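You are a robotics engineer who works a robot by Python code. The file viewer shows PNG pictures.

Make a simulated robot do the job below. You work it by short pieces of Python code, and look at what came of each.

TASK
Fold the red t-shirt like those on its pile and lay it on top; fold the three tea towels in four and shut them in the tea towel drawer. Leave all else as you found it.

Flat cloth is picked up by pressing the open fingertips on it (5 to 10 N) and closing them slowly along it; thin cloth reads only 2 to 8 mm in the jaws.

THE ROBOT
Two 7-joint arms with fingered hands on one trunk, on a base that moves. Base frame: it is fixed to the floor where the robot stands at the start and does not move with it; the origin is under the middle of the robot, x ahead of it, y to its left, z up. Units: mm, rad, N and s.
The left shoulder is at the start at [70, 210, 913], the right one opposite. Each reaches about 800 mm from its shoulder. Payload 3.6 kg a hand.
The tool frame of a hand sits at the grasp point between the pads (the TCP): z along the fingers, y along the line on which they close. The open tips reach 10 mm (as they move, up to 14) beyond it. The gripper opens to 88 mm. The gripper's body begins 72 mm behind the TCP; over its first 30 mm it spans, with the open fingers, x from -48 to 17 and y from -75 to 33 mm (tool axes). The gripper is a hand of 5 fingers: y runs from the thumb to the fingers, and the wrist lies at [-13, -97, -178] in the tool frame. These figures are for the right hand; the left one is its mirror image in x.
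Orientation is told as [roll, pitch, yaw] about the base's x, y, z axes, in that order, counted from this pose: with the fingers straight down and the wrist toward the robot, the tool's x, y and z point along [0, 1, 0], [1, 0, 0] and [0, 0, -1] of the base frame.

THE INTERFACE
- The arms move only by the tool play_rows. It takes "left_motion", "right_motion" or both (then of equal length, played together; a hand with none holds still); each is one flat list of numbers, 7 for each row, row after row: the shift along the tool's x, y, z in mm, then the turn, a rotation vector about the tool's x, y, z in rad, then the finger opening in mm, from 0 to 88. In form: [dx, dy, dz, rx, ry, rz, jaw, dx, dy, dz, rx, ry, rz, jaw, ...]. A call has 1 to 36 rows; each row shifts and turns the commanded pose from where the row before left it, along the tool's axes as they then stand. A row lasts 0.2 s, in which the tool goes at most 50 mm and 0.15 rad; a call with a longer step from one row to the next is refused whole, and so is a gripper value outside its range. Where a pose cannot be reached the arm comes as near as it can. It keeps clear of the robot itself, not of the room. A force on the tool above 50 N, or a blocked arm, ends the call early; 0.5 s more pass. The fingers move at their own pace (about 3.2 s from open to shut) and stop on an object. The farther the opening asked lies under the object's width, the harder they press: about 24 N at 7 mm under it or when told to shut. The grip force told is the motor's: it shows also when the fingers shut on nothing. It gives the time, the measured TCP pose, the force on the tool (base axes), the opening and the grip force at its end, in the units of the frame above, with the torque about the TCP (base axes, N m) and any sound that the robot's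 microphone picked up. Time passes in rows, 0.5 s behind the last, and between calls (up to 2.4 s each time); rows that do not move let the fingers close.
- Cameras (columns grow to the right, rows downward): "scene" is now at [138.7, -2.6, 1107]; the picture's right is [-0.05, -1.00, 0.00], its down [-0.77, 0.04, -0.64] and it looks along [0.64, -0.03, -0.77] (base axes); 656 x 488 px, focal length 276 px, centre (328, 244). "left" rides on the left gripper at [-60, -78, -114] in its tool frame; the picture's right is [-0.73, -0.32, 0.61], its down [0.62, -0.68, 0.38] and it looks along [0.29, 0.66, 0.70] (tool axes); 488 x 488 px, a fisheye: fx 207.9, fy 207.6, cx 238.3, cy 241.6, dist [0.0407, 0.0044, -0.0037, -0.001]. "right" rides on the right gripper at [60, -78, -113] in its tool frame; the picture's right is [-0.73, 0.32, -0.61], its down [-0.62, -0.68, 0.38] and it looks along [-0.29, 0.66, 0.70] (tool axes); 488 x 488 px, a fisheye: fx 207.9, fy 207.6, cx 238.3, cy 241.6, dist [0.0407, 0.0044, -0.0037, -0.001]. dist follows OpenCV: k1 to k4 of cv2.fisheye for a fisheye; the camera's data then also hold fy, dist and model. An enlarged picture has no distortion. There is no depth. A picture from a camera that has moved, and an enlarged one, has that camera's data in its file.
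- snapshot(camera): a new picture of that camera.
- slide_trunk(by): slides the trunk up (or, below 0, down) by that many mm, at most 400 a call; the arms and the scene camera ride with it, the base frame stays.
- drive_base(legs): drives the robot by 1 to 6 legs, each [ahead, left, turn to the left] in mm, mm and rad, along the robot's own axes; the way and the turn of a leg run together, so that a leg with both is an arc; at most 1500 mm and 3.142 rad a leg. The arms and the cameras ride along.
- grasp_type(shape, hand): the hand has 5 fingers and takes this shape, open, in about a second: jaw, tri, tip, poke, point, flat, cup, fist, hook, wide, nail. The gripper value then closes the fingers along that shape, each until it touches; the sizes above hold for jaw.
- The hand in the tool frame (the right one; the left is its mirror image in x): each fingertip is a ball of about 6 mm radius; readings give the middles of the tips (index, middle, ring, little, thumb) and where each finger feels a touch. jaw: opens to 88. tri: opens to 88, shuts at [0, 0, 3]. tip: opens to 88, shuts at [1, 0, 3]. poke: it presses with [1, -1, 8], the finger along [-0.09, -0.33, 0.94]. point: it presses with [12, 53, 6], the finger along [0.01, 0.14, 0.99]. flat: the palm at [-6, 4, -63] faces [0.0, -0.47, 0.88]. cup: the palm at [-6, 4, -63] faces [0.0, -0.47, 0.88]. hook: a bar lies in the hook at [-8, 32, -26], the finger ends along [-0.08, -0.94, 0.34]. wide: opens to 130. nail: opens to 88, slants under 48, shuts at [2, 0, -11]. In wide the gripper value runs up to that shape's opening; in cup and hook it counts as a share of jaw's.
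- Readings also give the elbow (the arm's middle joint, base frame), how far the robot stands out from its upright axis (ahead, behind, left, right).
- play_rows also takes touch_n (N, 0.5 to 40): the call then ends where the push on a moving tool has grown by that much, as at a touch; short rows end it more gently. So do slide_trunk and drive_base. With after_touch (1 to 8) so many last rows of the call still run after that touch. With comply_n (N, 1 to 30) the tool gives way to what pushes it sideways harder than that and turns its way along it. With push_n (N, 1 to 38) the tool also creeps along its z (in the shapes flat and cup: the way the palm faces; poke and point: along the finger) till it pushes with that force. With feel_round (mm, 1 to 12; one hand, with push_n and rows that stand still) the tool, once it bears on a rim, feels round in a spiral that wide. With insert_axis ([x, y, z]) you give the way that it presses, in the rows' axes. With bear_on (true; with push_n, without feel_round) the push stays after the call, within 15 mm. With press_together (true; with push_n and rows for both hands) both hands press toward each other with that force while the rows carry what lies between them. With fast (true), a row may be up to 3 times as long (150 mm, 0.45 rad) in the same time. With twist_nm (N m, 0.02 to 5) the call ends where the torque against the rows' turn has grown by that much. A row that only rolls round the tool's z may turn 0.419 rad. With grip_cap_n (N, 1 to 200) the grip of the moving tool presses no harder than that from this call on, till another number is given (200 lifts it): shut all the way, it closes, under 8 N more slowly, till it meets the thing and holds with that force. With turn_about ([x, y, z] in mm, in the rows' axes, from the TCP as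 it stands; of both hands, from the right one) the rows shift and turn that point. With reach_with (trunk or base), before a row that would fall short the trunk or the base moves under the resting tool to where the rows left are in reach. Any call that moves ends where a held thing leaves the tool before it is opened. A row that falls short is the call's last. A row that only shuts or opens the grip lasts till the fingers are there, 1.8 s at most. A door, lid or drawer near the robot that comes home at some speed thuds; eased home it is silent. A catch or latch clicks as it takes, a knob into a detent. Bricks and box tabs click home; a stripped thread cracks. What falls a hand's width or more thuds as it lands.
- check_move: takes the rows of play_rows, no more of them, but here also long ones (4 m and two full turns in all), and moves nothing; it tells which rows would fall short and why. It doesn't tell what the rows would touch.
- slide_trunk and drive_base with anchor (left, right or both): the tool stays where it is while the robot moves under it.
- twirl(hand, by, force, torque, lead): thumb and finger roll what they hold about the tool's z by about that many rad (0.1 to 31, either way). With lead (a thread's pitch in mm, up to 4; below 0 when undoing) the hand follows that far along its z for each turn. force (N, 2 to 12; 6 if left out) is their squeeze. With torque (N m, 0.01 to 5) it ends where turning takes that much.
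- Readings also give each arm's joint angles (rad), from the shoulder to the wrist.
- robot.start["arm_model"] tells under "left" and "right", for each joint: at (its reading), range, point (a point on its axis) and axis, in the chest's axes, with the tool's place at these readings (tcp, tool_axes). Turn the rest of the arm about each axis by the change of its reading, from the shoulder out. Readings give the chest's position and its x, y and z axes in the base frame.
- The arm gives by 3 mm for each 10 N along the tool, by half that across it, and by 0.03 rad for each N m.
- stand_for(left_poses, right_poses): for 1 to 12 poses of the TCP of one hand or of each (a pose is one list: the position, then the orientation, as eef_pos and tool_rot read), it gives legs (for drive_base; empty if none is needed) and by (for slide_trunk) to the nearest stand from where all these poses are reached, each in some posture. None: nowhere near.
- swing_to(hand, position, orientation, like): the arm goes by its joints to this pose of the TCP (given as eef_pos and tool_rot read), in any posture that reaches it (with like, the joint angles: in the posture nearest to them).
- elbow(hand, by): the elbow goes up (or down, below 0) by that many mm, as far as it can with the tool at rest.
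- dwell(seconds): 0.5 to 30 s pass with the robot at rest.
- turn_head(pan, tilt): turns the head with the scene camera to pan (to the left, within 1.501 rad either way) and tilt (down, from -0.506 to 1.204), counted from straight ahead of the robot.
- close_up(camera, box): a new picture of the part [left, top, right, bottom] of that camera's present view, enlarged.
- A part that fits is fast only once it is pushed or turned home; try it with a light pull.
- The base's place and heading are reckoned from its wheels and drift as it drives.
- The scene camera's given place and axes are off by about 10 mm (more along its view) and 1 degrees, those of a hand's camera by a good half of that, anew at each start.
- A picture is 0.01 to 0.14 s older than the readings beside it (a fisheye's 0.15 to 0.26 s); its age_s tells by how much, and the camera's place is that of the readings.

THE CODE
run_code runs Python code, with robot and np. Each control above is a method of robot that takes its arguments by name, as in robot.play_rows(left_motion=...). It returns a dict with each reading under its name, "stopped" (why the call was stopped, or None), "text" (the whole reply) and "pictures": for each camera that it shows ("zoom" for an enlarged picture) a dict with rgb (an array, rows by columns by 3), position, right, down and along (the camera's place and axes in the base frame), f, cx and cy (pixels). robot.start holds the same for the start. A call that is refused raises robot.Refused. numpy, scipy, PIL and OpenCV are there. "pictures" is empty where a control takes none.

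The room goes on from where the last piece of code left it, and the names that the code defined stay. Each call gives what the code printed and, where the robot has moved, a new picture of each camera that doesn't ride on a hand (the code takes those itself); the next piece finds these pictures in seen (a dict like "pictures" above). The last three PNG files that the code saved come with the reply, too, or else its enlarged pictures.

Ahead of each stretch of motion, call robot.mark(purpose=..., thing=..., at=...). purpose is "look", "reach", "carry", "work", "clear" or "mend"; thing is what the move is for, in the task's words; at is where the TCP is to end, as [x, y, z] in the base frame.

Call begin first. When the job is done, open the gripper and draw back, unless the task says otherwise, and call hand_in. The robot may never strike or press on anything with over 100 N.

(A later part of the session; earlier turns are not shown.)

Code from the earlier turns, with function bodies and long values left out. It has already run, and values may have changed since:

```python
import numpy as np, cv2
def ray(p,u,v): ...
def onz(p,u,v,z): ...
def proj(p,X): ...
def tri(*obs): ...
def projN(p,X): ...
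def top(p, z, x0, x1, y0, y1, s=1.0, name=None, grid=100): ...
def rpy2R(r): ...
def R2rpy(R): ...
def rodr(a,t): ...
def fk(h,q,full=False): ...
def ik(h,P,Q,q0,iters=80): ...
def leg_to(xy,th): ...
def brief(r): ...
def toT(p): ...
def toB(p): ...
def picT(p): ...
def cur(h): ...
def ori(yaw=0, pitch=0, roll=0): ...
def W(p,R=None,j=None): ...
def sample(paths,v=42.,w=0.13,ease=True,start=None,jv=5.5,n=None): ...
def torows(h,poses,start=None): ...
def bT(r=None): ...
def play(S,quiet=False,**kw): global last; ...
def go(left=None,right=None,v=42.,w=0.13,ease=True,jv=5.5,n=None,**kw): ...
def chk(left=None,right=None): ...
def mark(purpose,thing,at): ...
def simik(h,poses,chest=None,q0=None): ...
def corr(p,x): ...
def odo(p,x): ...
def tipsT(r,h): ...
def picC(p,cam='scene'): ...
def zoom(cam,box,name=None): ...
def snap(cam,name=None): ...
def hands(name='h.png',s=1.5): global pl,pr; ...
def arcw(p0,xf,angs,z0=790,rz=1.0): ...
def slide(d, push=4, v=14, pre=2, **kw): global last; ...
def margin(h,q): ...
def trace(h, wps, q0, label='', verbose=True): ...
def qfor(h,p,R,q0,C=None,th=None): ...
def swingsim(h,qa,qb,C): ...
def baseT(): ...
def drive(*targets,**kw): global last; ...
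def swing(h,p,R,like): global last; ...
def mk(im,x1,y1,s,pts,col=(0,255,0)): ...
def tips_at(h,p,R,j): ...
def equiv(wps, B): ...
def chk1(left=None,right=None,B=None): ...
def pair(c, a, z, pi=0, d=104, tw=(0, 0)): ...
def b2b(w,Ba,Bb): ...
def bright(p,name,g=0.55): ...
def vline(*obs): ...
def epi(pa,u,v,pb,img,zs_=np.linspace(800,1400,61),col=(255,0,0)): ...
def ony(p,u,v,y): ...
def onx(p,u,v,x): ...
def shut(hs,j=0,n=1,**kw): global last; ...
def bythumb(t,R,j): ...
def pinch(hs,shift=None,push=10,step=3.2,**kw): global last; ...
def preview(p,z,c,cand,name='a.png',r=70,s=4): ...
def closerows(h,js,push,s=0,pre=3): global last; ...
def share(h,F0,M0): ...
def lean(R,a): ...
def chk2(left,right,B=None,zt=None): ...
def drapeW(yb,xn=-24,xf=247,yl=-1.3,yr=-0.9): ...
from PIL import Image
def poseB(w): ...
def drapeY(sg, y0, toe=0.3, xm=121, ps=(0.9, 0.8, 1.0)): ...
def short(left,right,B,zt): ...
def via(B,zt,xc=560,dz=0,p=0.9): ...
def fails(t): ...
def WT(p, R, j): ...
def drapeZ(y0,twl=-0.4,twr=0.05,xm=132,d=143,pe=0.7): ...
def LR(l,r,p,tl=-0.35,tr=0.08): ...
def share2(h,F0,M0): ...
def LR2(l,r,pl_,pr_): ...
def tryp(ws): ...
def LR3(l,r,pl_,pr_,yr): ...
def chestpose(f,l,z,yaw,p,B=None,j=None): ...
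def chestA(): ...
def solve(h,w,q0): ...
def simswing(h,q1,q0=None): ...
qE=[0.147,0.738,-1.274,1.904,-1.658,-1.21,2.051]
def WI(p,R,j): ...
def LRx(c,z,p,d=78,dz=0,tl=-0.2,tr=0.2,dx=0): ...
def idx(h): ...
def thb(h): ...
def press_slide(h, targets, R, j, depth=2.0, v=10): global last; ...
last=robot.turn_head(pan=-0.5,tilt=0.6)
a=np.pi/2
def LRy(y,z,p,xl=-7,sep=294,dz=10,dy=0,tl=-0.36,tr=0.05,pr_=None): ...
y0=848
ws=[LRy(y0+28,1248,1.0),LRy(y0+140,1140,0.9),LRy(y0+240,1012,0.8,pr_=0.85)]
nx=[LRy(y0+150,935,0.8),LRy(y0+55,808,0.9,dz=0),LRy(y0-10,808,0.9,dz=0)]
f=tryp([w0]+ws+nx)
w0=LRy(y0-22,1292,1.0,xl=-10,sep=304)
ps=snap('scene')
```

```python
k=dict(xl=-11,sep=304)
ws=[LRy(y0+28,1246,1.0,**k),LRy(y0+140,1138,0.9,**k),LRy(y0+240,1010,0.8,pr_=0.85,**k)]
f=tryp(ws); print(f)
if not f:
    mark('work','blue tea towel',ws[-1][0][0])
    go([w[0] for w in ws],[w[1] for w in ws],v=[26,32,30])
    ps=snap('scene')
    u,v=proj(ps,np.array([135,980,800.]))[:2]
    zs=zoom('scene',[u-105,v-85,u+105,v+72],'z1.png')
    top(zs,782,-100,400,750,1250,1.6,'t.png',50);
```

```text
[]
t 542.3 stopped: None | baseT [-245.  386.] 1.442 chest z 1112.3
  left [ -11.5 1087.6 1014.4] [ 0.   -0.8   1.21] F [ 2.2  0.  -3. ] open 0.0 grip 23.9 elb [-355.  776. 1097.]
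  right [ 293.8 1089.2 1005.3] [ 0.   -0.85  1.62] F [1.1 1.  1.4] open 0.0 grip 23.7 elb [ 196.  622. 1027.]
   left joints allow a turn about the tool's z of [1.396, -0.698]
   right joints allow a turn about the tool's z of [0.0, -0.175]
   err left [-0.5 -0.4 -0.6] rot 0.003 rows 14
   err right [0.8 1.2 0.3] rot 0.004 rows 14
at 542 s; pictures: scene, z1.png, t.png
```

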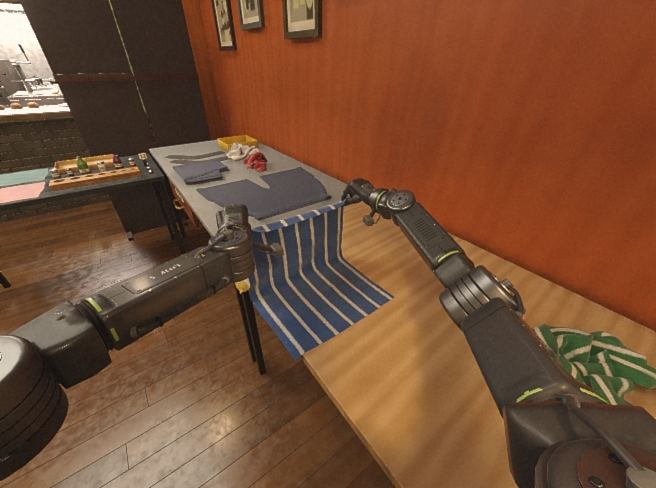

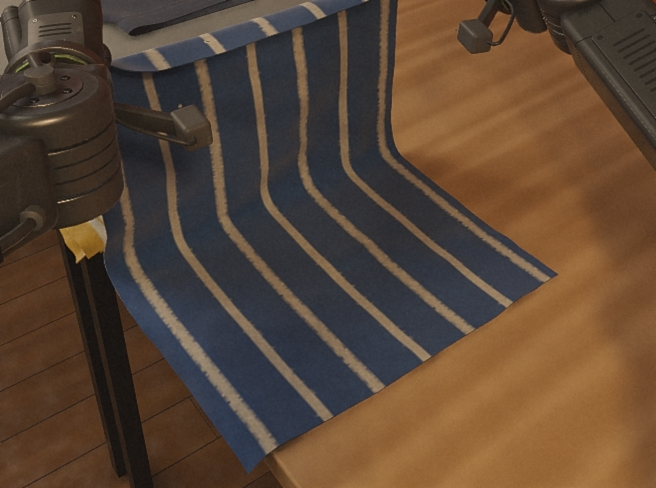

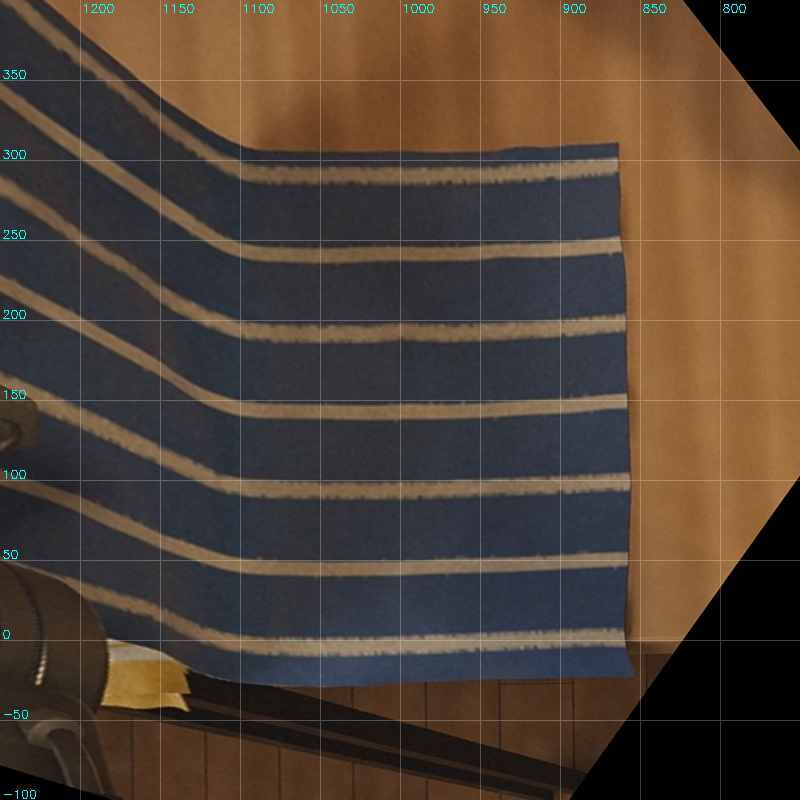

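```python
ws=[LRy(1086,996,0.8,xl=-10,sep=304,dz=10,pr_=0.85),LRy(1005,938,0.85,xl=-8,sep=304,dz=6,dy=-6),LRy(922,843,0.9,xl=-6,sep=304,dz=0,dy=-10),LRy(895,804,0.9,xl=-5,sep=303,dz=0,dy=-12)]
f=tryp(ws); print(f)
if not f:
    mark('work','blue tea towel',ws[-1][0][0])
    go([w[0] for w in ws],[w[1] for w in ws],v=[14,28,28,15])
    ps=snap('scene'); hands()
    u,v=proj(ps,np.array([135,980,800.]))[:2]
    zs=zoom('scene',[u-105,v-75,u+105,v+82],'z1.png')
    top(zs,783,-100,400,750,1250,1.6,'t.png',50);
```

```text
[]
t 546.6 stopped: None | baseT [-245.  386.] 1.442 chest z 1113.6
  left [ -3.7 888.2 804.2] [-0.   -0.9   1.21] F [ 2.8  0.7 -3. ] open 0.0 grip 23.9 elb [-374.  683.  892.]
  right [297.  898.5 805.4] [-0.   -0.9   1.62] F [1.5 0.8 1.6] open 0.0 grip 23.9 elb [175. 446. 880.]
   left joints allow a turn about the tool's z of [2.094, -0.349]
   right joints allow a turn about the tool's z of [1.047, -2.269]
   err left [ 1.3 -0.8  0.2] rot 0.002 rows 14
   err right [-1.  -2.5  1.4] rot 0.005 rows 14
at 547 s; pictures: scene, h.png, z1.png, t.png
```

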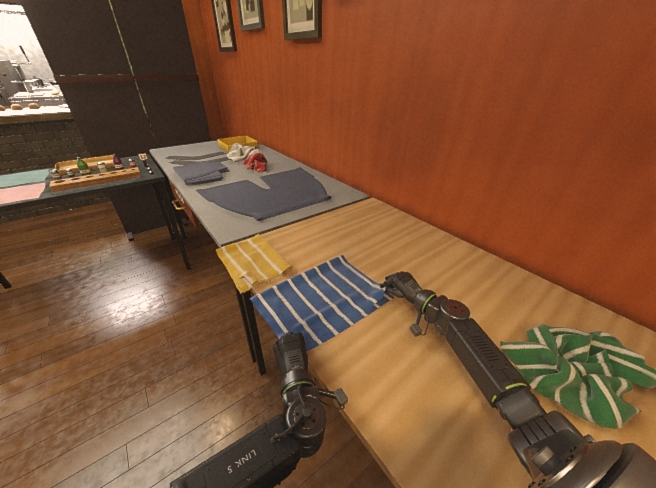

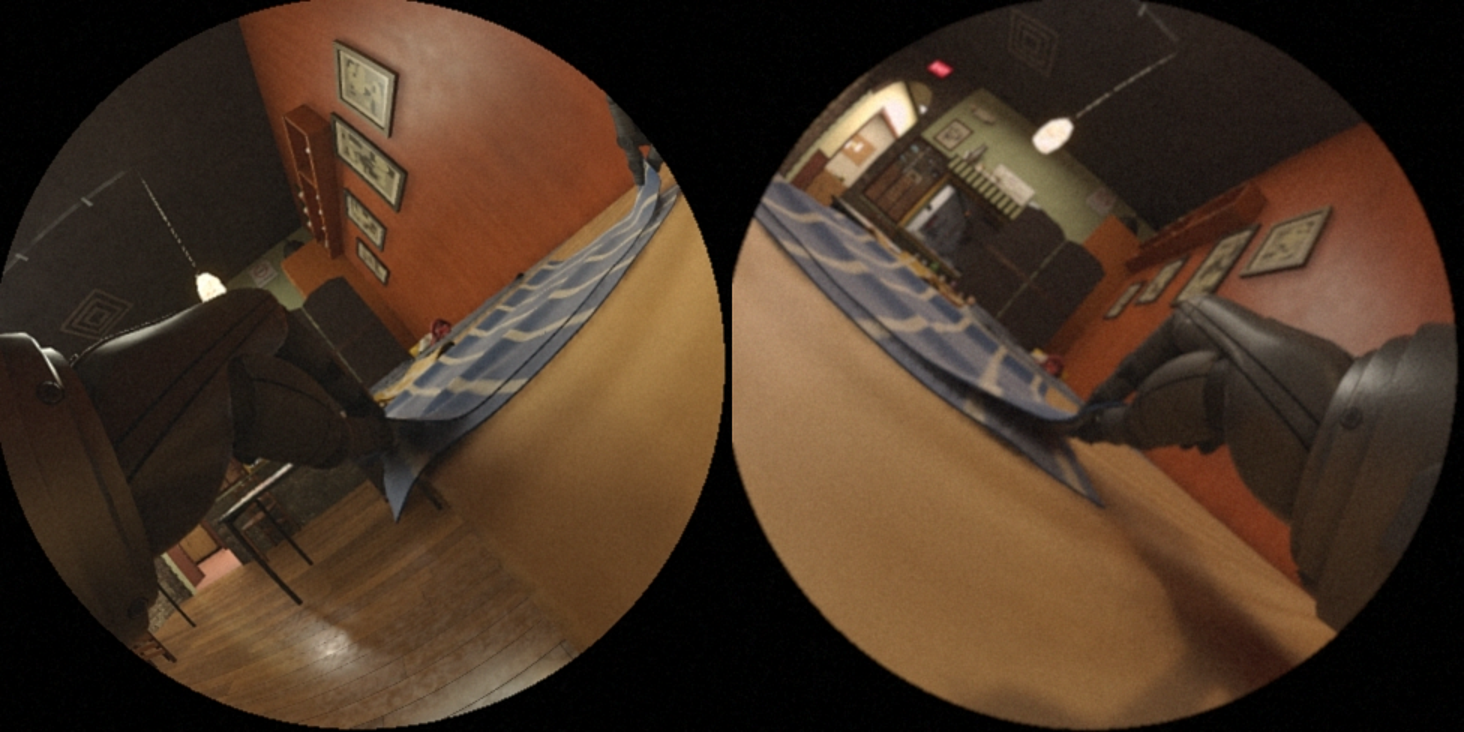

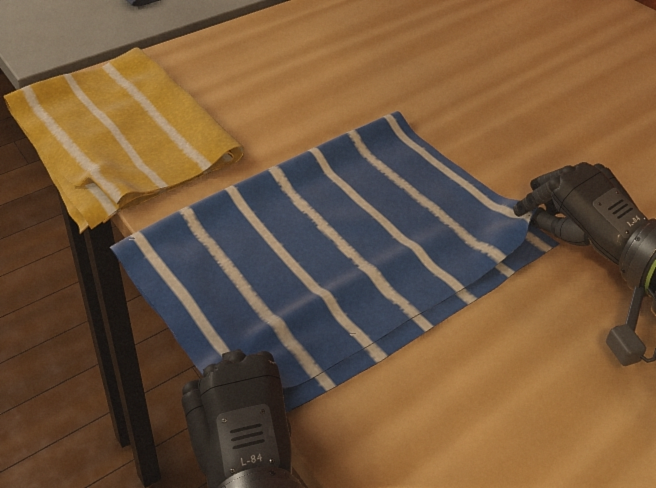

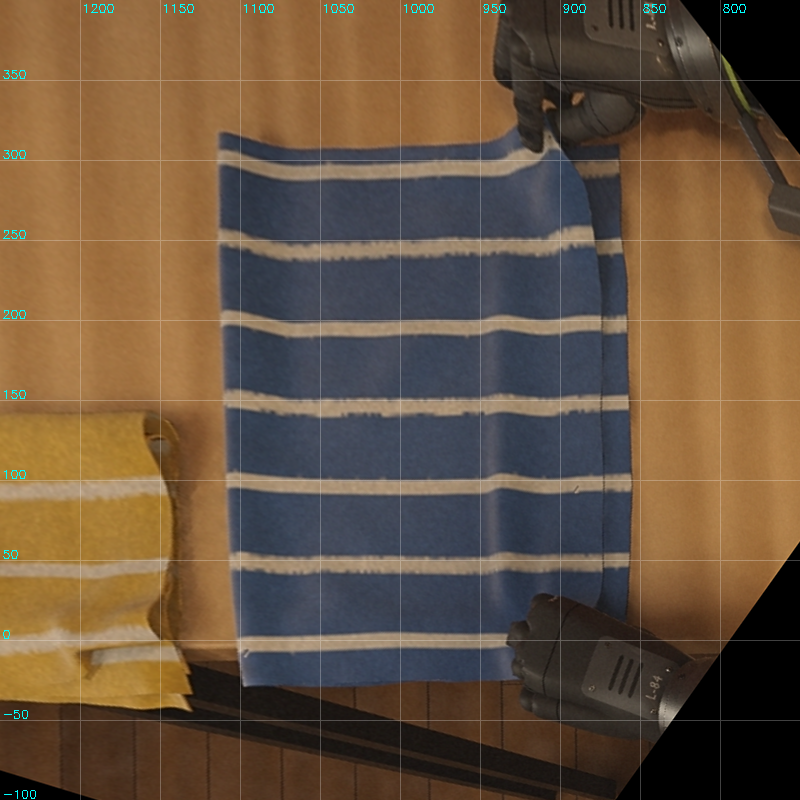

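```python
Rl=cur('left')[1];Rr=cur('right')[1]
L1=[WT((-5,872,797),Rl,0),WT((-5,872,797),Rl,22),WT((-5,872,797),Rl,22.1)]
R1=[WT((297,883,797),Rr,0),WT((297,883,797),Rr,22),WT((297,883,797),Rr,22.1)]
L2=[WT((-22,835,800),Rl,30),WT((-70,825,850),Rl,44)]; R2=[WT((297,845,800),Rr,30),WT((270,830,855),Rr,44)]
print(thb('left'),thb('right'))
t=chk1(L1+L2,R1+R2); print(t)
if not fails(t):
    mark('work','blue tea towel',L1[0][0])
    go(L1[:1],R1[:1],v=5,quiet=True)
    mark('clear','blue tea towel',L2[-1][0])
    go(L1[1:],R1[1:],ease=False,quiet=True); print(last['left_opening'],last['right_opening'])
    go(L2,R2,v=[14,30])
    ps=snap('scene')
    u,v=proj(ps,np.array([135,980,800.]))[:2]
    zs=zoom('scene',[u-105,v-75,u+105,v+82],'z1.png')
    top(zs,783,-100,400,750,1250,1.6,'t.png',50);
```

```text
[ -4.13108312 887.06645285 797.09058799] [300.37489242 898.84048754 800.44466933]
every row is in reach
21.3 21.0
t 552.2 stopped: None | baseT [-245.  386.] 1.442 chest z 1113.5
  left [-64.  840.1 872.3] [-0.   -0.9   1.21] F [ 2.8  0.4 -3.7] open 43.0 grip 0.0 elb [-434.  634.  846.]
  right [269.2 845.3 877.8] [-0.   -0.9   1.62] F [1.6 0.6 1.4] open 42.3 grip 0.1 elb [211. 363. 928.]
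   left joints allow a turn about the tool's z of [2.269, -0.524]
   right joints allow a turn about the tool's z of [1.047, -2.967]
   err left [ 0.4  0.3 -0.9] rot 0.003 rows 7
   err right [-0.  -0.5 -0.4] rot 0.003 rows 7
at 552 s; pictures: scene, z1.png, t.png
```

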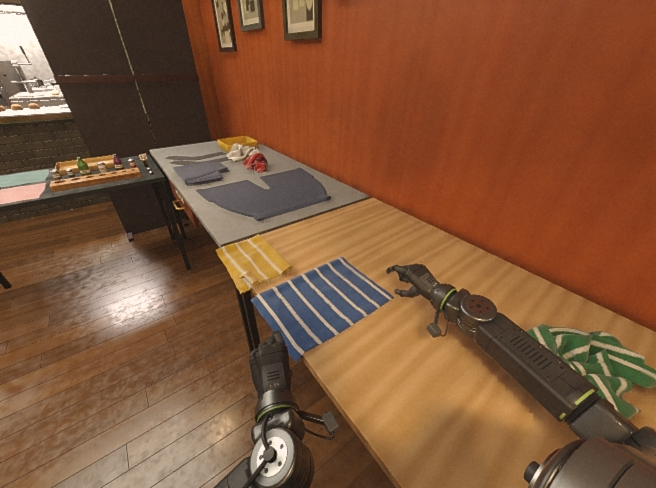

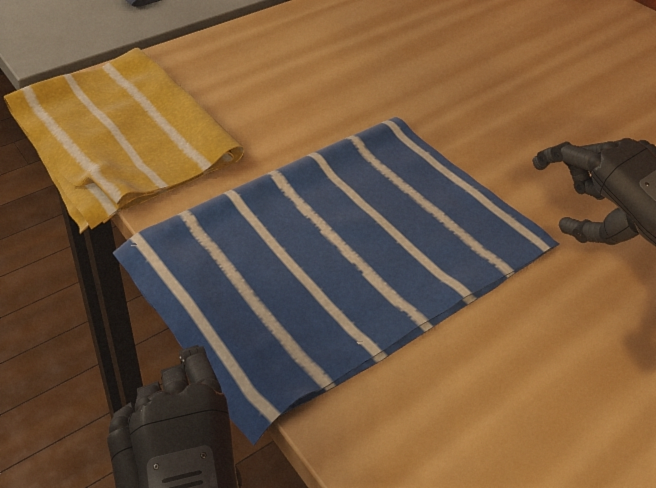

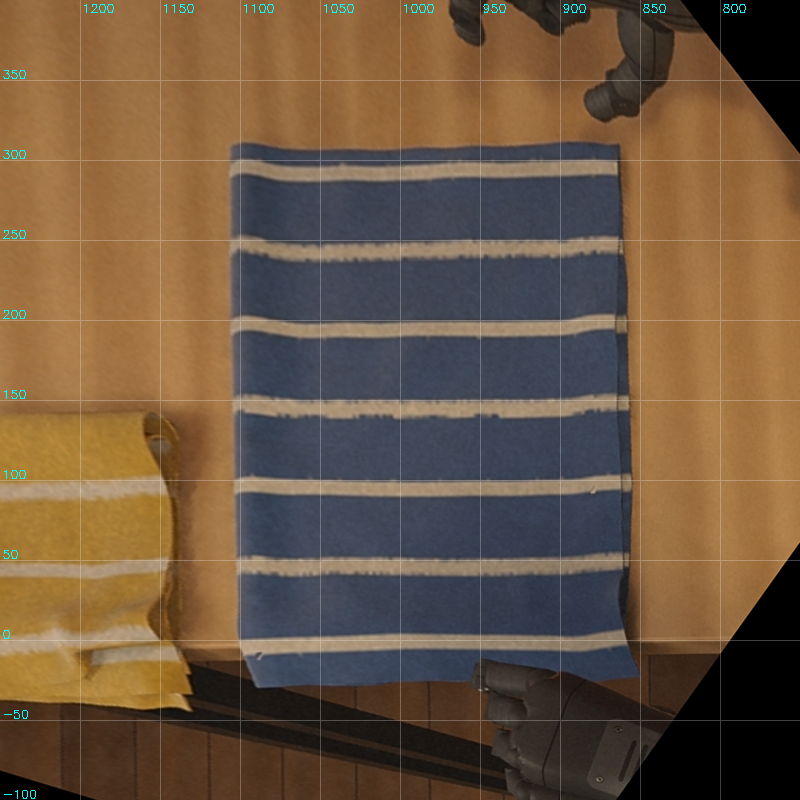

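```python
wl=chestpose(410,170,860,-0.2,1.2,j=48); wr=chestpose(410,-40,870,0.2,1.2,j=48)
mid=W((90,850,895),ori(1.62,1.05),46); midl=W((-200,845,868),ori(1.22,1.05),46)
t=chk1([midl,wl],[mid,wr]); print(t, wl[0],wr[0])
if not fails(t):
    mark('reach','blue tea towel',np.array([-25,1070,860.]))
    go([midl,wl],[mid,wr],v=46,quiet=True)
    drive((-435,905,0))
    last=robot.turn_head(pan=0,tilt=0.9)
    ps=snap('scene'); Image.fromarray(ps['rgb']).resize((1312,976),Image.LANCZOS).save('s.png')
    top(ps,784,-100,400,750,1250,1.6,'t.png',50);
```

```text
every row is in reach [-360.75628037  814.14177731  860.        ] [-152.49566574  787.16926549  870.        ]
t 556.5 stopped: stopped in leg 1: the robot was blocked (right forearm on something outside, right, 0.78 m up); the commanded pose is now the measured one | baseT [-246.  392.] 1.428 chest z 1114.5
  left [-296.9  836.2  864.4] [-0.01 -1.14  1.23] F [ 3.3  0.3 -4.2] open 46.5 grip 0.1 elb [-657.  581.  910.]
  right [-49.3 826.2 887.5] [-0.02 -1.13  1.63] F [1.6 0.6 1.3] open 46.9 grip 0.0 elb [ 83. 356. 837.]
   the right forearm leant on something, up to 46 N 
   hardest press of base, trunk or arm so far 43 N
   stops so far 2
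   stopped in leg 1 the robot was blocked (right forearm on something outside, right, 0.78 m up); the commanded pose is now the measured one
at 558 s; hardest press of base, trunk or arm so far: 43 N; pictures: scene, s.png, t.png
```

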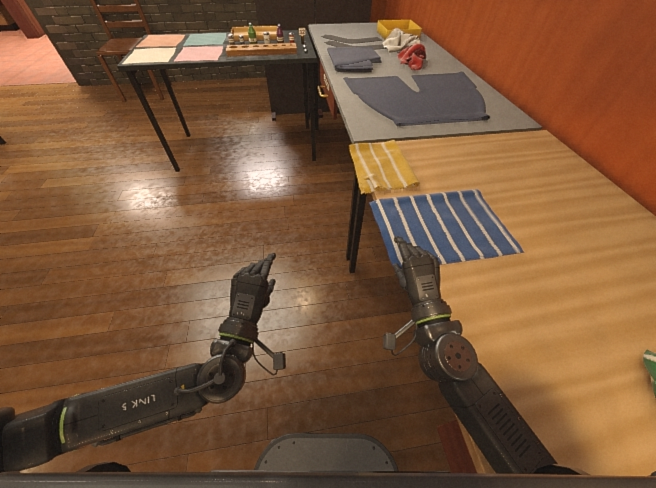

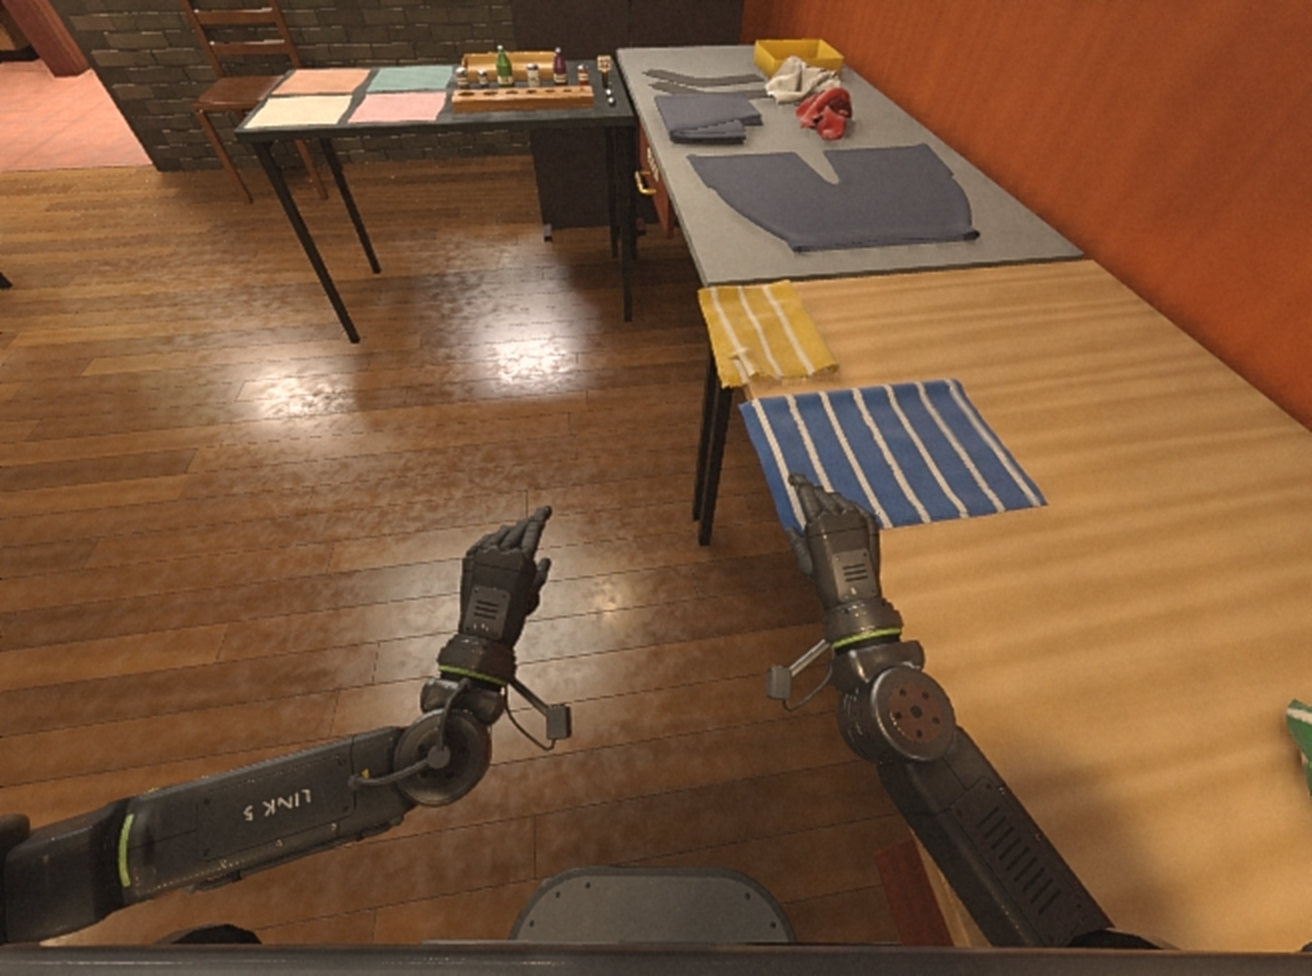

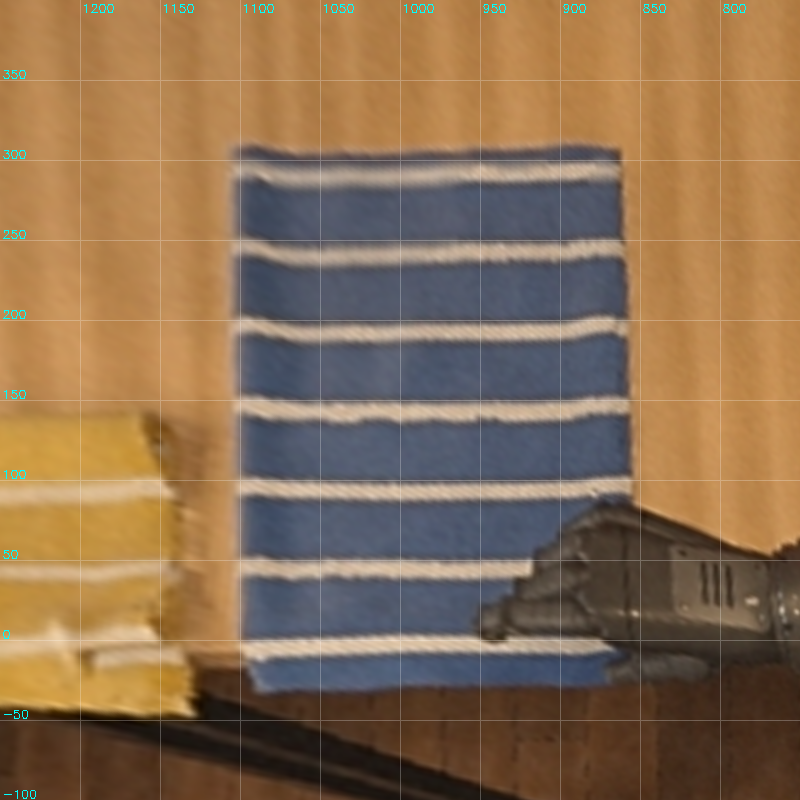

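```python
mark('mend','blue tea towel',cur('right')[0])
last=robot.elbow(hand='right',by=110); bT(); print(last['right_joint angles'])
C,A=chestA(); P,Q,pts,_=fk('right',np.array(last['right_joint angles']),True); print([(A@p+C).round(0) for p in pts])
```

```text
t 559.5 stopped: None | baseT [-246.  392.] 1.428 chest z 1114.4
  left [-296.3  836.   864.3] [-0.01 -1.14  1.23] F [ 3.1 -0.2 -3.9] open 46.5 grip 0.0 elb [-657.  581.  910.]
  right [-48.6 825.7 887.7] [-0.01 -1.14  1.62] F [1.3 0.5 1.2] open 46.9 grip 0.0 elb [220. 484. 944.]
   the right forearm leant on something, up to 6 N 
   hardest press of base, trunk or arm so far 43 N
   stops so far 2
[0.461, 0.981, -1.318, 2.255, 1.93, 1.136, -1.295]
[array([ -96.,  435., 1114.]), array([ -29.,  426., 1114.]), array([  50.,  437., 1068.]), array([221., 483., 943.]), array([149., 538., 906.]), array([-27., 623., 876.]), array([-30., 676., 887.])]
at 560 s; hardest press of base, trunk or arm so far: 43 N; pictures: scene
```

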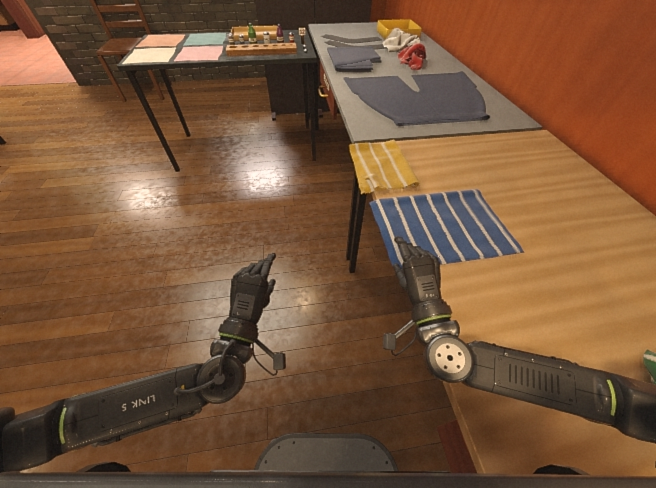

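```python
mark('reach','blue tea towel',np.array([0,1020,865.]))
drive((-435,905,0))
ps=snap('scene'); Image.fromarray(ps['rgb']).resize((1312,976),Image.LANCZOS).save('s.png')
top(ps,784,-100,400,750,1250,1.6,'t.png',50);
print(last['left_joint angles'],last['right_joint angles'])
```

```text
t 563.5 stopped: None | baseT [-448.  904.] 0.037 chest z 1114.4
  left [ -16.3 1029.   864.7] [-0.   -1.14 -0.17] F [ 0.5 -3.3 -4.3] open 46.5 grip 0.0 elb [-331. 1338.  910.]
  right [ 17.4 783.6 887.7] [-0.01 -1.14  0.23] F [ 1.1 -1.2  1.6] open 46.9 grip 0.2 elb [-271.  459.  944.]
   hardest press of base, trunk or arm so far 43 N
   stops so far 2
   cut short leg 1
[0.248, 0.89, -1.199, 2.227, -1.347, -1.077, 1.822] [0.461, 0.981, -1.318, 2.255, 1.932, 1.136, -1.297]
at 564 s; hardest press of base, trunk or arm so far: 43 N; pictures: scene, s.png, t.png
```

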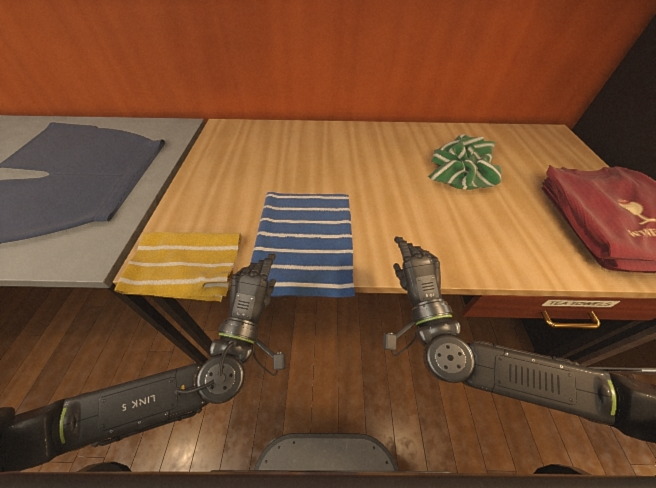

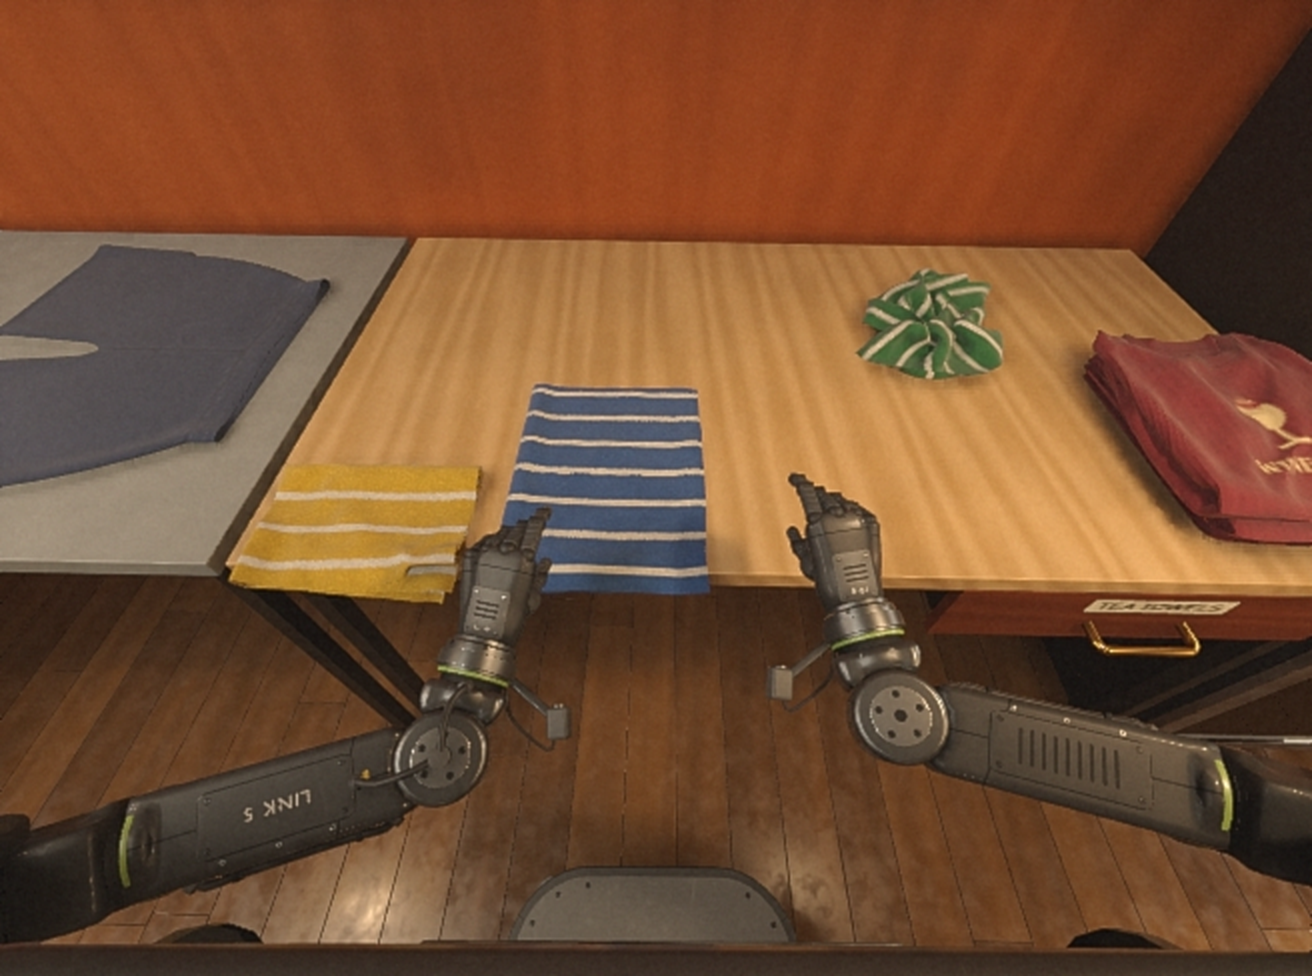

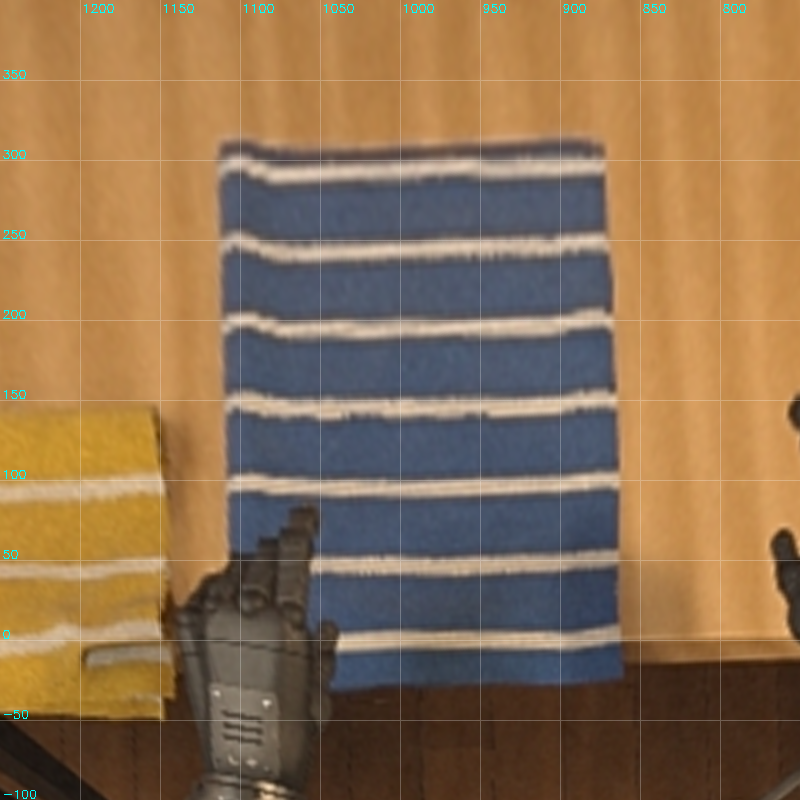

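```python
Rl=ori(-0.2,1.25);Rr=ori(0.2,1.25)
pre=(WT((-60,1086,750),Rl,48),WT((-60,882,750),Rr,48))
kw=dict(tr=0.15,tl=-0.3,d=100)
seq=[pre,(WT((-5,1084,790),Rl,0),WT((-3,885,790),Rr,0)),LRx((105,930),1010,1.0,**kw),LRx((90,745),1130,0.85,**kw),LRx((160,745),1085,0.85,**kw),LRx((305,745),925,0.9,**kw),LRx((185,745),805,0.8,**kw),LRx((0,745),797,0.8,**kw)]
print(tryp(seq))
wr=W((-70,870,860),Rr)
q,e=solve('right',wr,qE); print(q.round(2),e); simswing('right',q)
```

```text
['r:4, 5, 6 row 4: joint 5 at its end (1 is at the should']
[ 0.12  0.64 -1.3   2.16 -1.64 -1.2   1.71] 0.0046625499370224885
0.0 tcp [ 16. 783. 889.] wrist [-179.  726.  876.] elb [-272.  457.  943.]
0.17 tcp [-65. 891. 918.] wrist [-191.  741.  863.] elb [-277.  468.  926.]
0.33 tcp [-153.  952.  870.] wrist [-204.  756.  853.] elb [-283.  480.  910.]
0.5 tcp [-182.  964.  789.] wrist [-217.  771.  843.] elb [-292.  493.  894.]
0.67 tcp [-145.  944.  741.] wrist [-232.  787.  835.] elb [-302.  506.  879.]
0.83 tcp [-87. 910. 767.] wrist [-247.  802.  829.] elb [-314.  520.  866.]
1.0 tcp [-70. 870. 860.] wrist [-263.  818.  824.] elb [-328.  534.  854.]
at 564 s; hardest press of base, trunk or arm so far: 43 N; pictures: scene
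```

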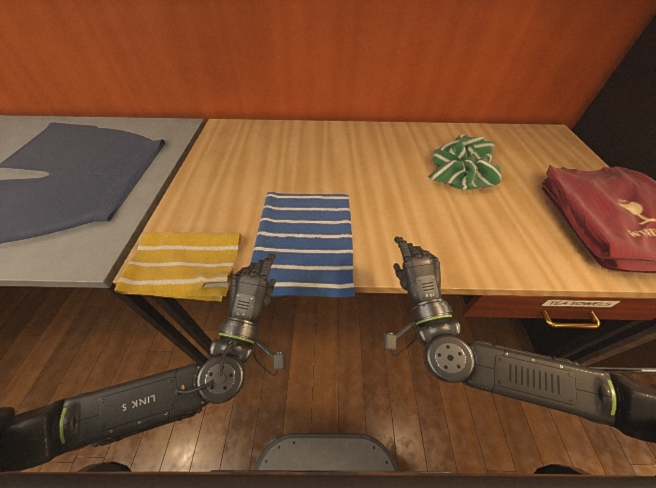

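```python
wr=W((-75,820,790),Rr)
q,e=solve('right',wr,qE); print(q.round(2),e); simswing('right',q)
mark('reach','blue tea towel',pre[0][0])
go([W((-58,1070,835),Rl,48),WT((-56,1088,750),Rl,48)],None,v=[30,22])
if not last['stopped']:
    mark('reach','blue tea towel',pre[1][0])
    swing('right',wr[0],wr[1],q); print(last['right_joint angles'])
```

```text
[ 0.09  0.74 -1.32  1.96 -1.77 -1.28  2.02] 0.012067788469749378
0.0 tcp [ 16. 783. 889.] wrist [-179.  726.  876.] elb [-272.  457.  943.]
0.17 tcp [-62. 885. 900.] wrist [-188.  733.  853.] elb [-279.  465.  929.]
0.33 tcp [-147.  935.  826.] wrist [-199.  739.  832.] elb [-288.  473.  915.]
0.5 tcp [-172.  924.  723.] wrist [-213.  746.  811.] elb [-299.  481.  903.]
0.67 tcp [-133.  880.  665.] wrist [-229.  753.  791.] elb [-311.  490.  891.]
0.83 tcp [-78. 839. 692.] wrist [-248.  760.  772.] elb [-324.  499.  880.]
1.0 tcp [-75. 820. 790.] wrist [-268.  768.  754.] elb [-338.  508.  870.]
t 566.0 stopped: None | baseT [-448.  904.] 0.037 chest z 1113.8
  left [ -47.8 1086.2  779. ] [-0.01 -1.25 -0.19] F [ 0.7 -3.3 -4.8] open 46.9 grip 0.1 elb [-365. 1345.  910.]
  right [ 17.7 784.2 887.7] [-0.02 -1.13  0.24] F [ 1.1 -1.7  1.2] open 46.9 grip 0.1 elb [-271.  459.  944.]
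   left joints allow a turn about the tool's z of [1.745, -2.793]
   hardest press of base, trunk or arm so far 43 N
   stops so far 2
   err left [ 0.8 -0.3 -0.1] rot 0.002 rows 6
t 570.7 stopped: None | baseT [-448.  904.] 0.037 chest z 1114.4
  left [ -47.9 1085.4  778.6] [-0.01 -1.25 -0.19] F [ 0.6 -3.4 -4.7] open 46.9 grip 0.1 elb [-364. 1344.  910.]
  right [-74.9 820.5 790.3] [ 0.   -1.25  0.2 ] F [ 1.2 -1.8  1.7] open 46.9 grip 0.1 elb [-343.  510.  870.]
   hardest press of base, trunk or arm so far 43 N
   stops so far 2
[0.063, 0.74, -1.297, 1.96, -1.784, -1.269, 2.028]
at 571 s; hardest press of base, trunk or arm so far: 43 N; pictures: scene
```

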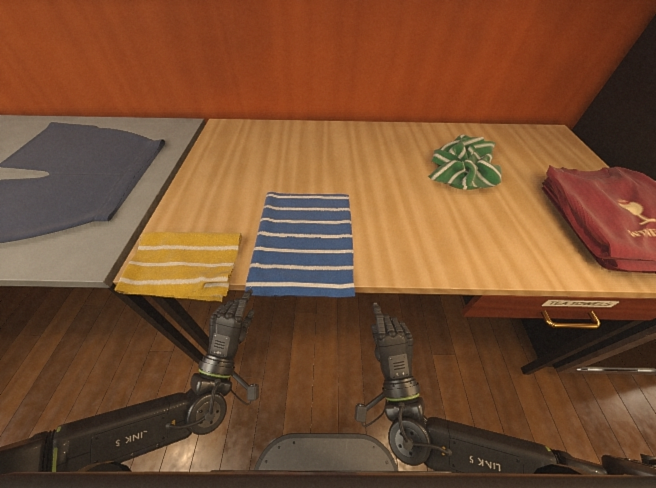

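```python
pl=snap('left');pr=snap('right');ps=snap('scene')
u,v=proj(pl,np.array([-15,1085,778.]))[:2]; zl=zoom('left',[u-55,v-55,u+55,v+55],'z2.png')
u,v=proj(pr,np.array([-15,880,778.]))[:2]; zr=zoom('right',[u-50,v-50,u+50,v+50],'z3.png')
u,v=proj(ps,np.array([0,985,785.]))[:2]
zs=zoom('scene',[u-70,v-55,u+70,v+50],'z1.png')
```

```text
at 571 s; hardest press of base, trunk or arm so far: 43 N; pictures: z2.png, z3.png, z1.png
```

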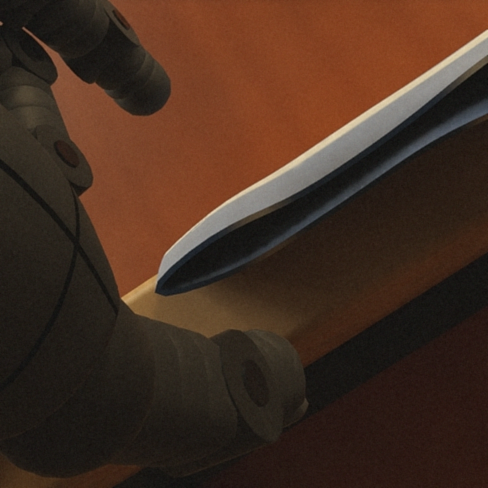

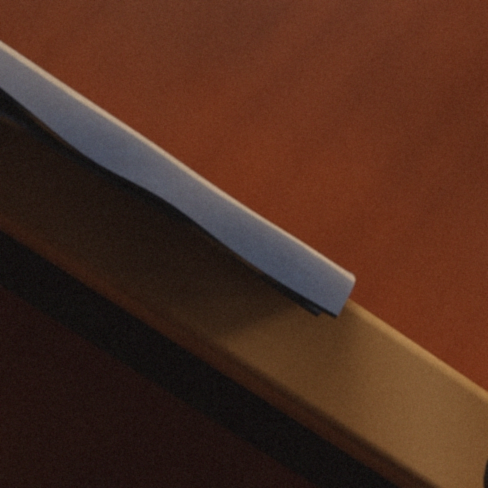

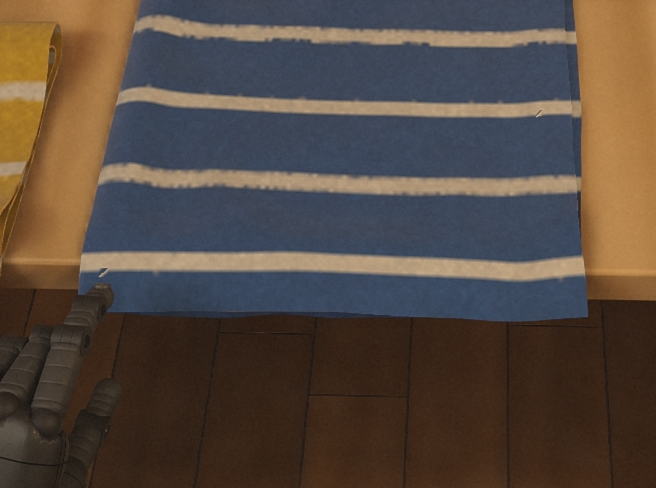

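```python
cR=tri((zs,588,317),(zr,336,318)); print(cR); print('edge',onz(zs,20,262,780).round(0),onz(zs,640,274,780).round(0), 'fold',onz(zs,80,262,786).round(0),ony(zl,157,293,1105).round(0),onz(zs,130,312,775).round(0))
eL,eR=-5,0
def scoop(h,e,y,R,deep=3):
    return [WT((e-30,y,748),R,46),WT((e-13,y,753),R,44),WT((e-12,y,772),R,32),WT((e-10,y,790),R,20),WT((e+deep,y,792),R,12),WT((e+deep+1,y,791),R,0)]
Lw=scoop('left',eL,1082,Rl,0); Rw=scoop('right',eR,886,Rr,0)
t=chk1(Lw,Rw); print(t)
if not fails(t):
    mark('reach','blue tea towel',Lw[-1][0])
    go(Lw,Rw,v=[28,12,10,10,6,6],ease=False,quiet=True); print(last['stopped']); shut(['left','right'])
    pl=snap('left');pr=snap('right');ps=snap('scene')
    u,v=proj(pl,cur('left')[0])[:2]; zl=zoom('left',[u-60,v-60,u+60,v+60],'z2.png')
    u,v=proj(pr,cur('right')[0])[:2]; zr=zoom('right',[u-60,v-60,u+60,v+60],'z3.png')
    u,v=proj(ps,np.array([0,985,785.]))[:2]
    zs=zoom('scene',[u-70,v-55,u+70,v+50],'z1.png')
```

```text
(array([-17. , 858.3, 770.5]), [0.6, 0.6])
edge [  -5. 1135.  780.] [  2. 834. 780.] fold [  -7. 1104.  786.] [ -19. 1105.  774.] [ -27. 1078.  775.]
every row is in reach
None
t 574.9 stopped: None | baseT [-448.  904.] 0.037 chest z 1114.1
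  left [  -3.7 1082.6  797.7] [-0.01 -1.25 -0.19] F [ 0.2 -3.  -4.5] open 4.5 grip 24.0 elb [-346. 1341.  908.]
  right [  1.2 886.  796.9] [ 0.   -1.25  0.2 ] F [ 1.3 -2.1  1.7] open 0.0 grip 23.9 elb [-310.  576.  837.]
   left_mean force [-0.39, -3.01, -4.34]
   right_mean force [0.54, -2.16, 1.68]
   left joints allow a turn about the tool's z of [3.316, -2.618]
   right joints allow a turn about the tool's z of [1.92, -4.014]
   hardest press of base, trunk or arm so far 43 N
   stops so far 2
at 575 s; hardest press of base, trunk or arm so far: 43 N; pictures: scene, z2.png, z3.png, z1.png
```

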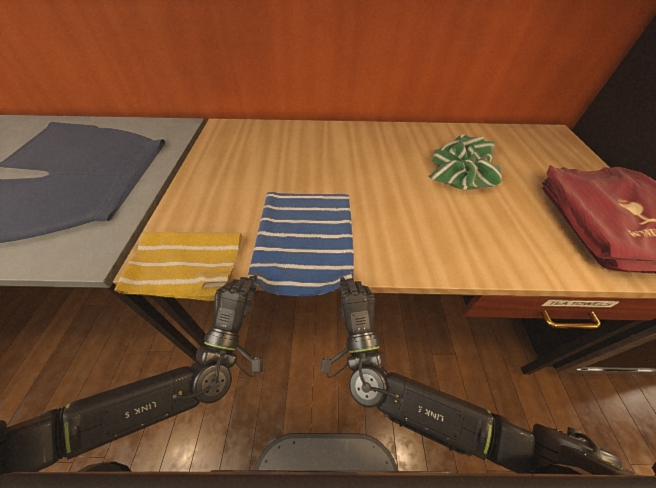

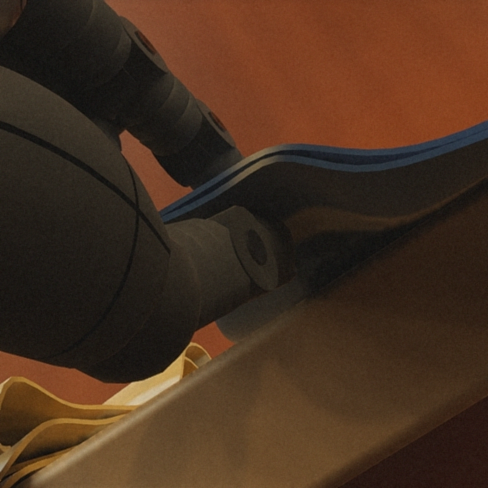

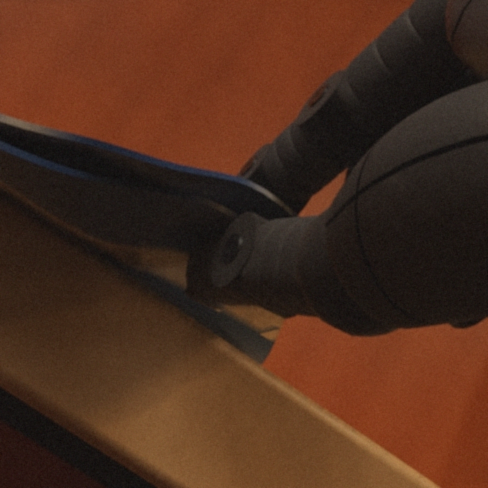

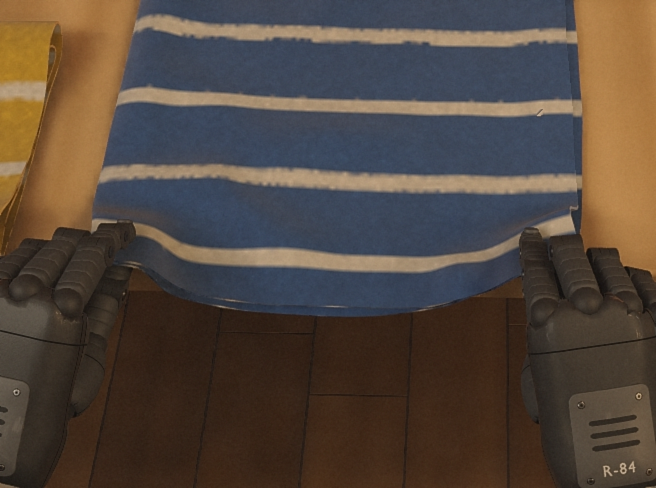

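```python
kw=dict(tr=0.15,tl=-0.3,d=100)
ws=[LRx((14,984),840,1.2,d=99),LRx((105,950),1010,1.0,**kw),LRx((100,850),1125,0.85,**kw),LRx((90,750),1128,0.85,**kw)]
w2=[LRx((112,750),1094,0.85,**kw),LRx((172,750),1080,0.85,**kw),LRx((240,750),1008,0.88,**kw),LRx((305,750),928,0.9,**kw)]
nx=[LRx((185,750),805,0.8,**kw),LRx((0,750),797,0.8,**kw)]
f=tryp(ws+w2+nx); print(f)
if not f:
    mark('work','blue tea towel',ws[-1][0][0])
    go([w[0] for w in ws],[w[1] for w in ws],v=[22,38,34,26])
    ps=snap('scene'); Image.fromarray(ps['rgb']).resize((1312,976),Image.LANCZOS).save('s.png'); hands()
```

```text
[]
t 579.8 stopped: None | baseT [-448.  904.] 0.037 chest z 1114.3
  left [  88.2  848.8 1126.8] [ 0.   -0.85 -0.3 ] F [ 0.4 -2.1 -2.9] open 1.8 grip 23.9 elb [ -92. 1207. 1110.]
  right [  88.6  649.  1127.7] [ 0.   -0.85  0.15] F [ 1.  -0.9  0.3] open 0.0 grip 24.4 elb [-272.  418. 1024.]
   left joints allow a turn about the tool's z of [1.222, 0.0]
   right joints allow a turn about the tool's z of [0.349, -4.014]
   hardest press of base, trunk or arm so far 43 N
   stops so far 2
   err left [-1.8 -1.2 -1.2] rot 0.004 rows 17
   err right [-1.4 -1.  -0.3] rot 0.003 rows 17
at 580 s; hardest press of base, trunk or arm so far: 43 N; pictures: scene, s.png, h.png
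```

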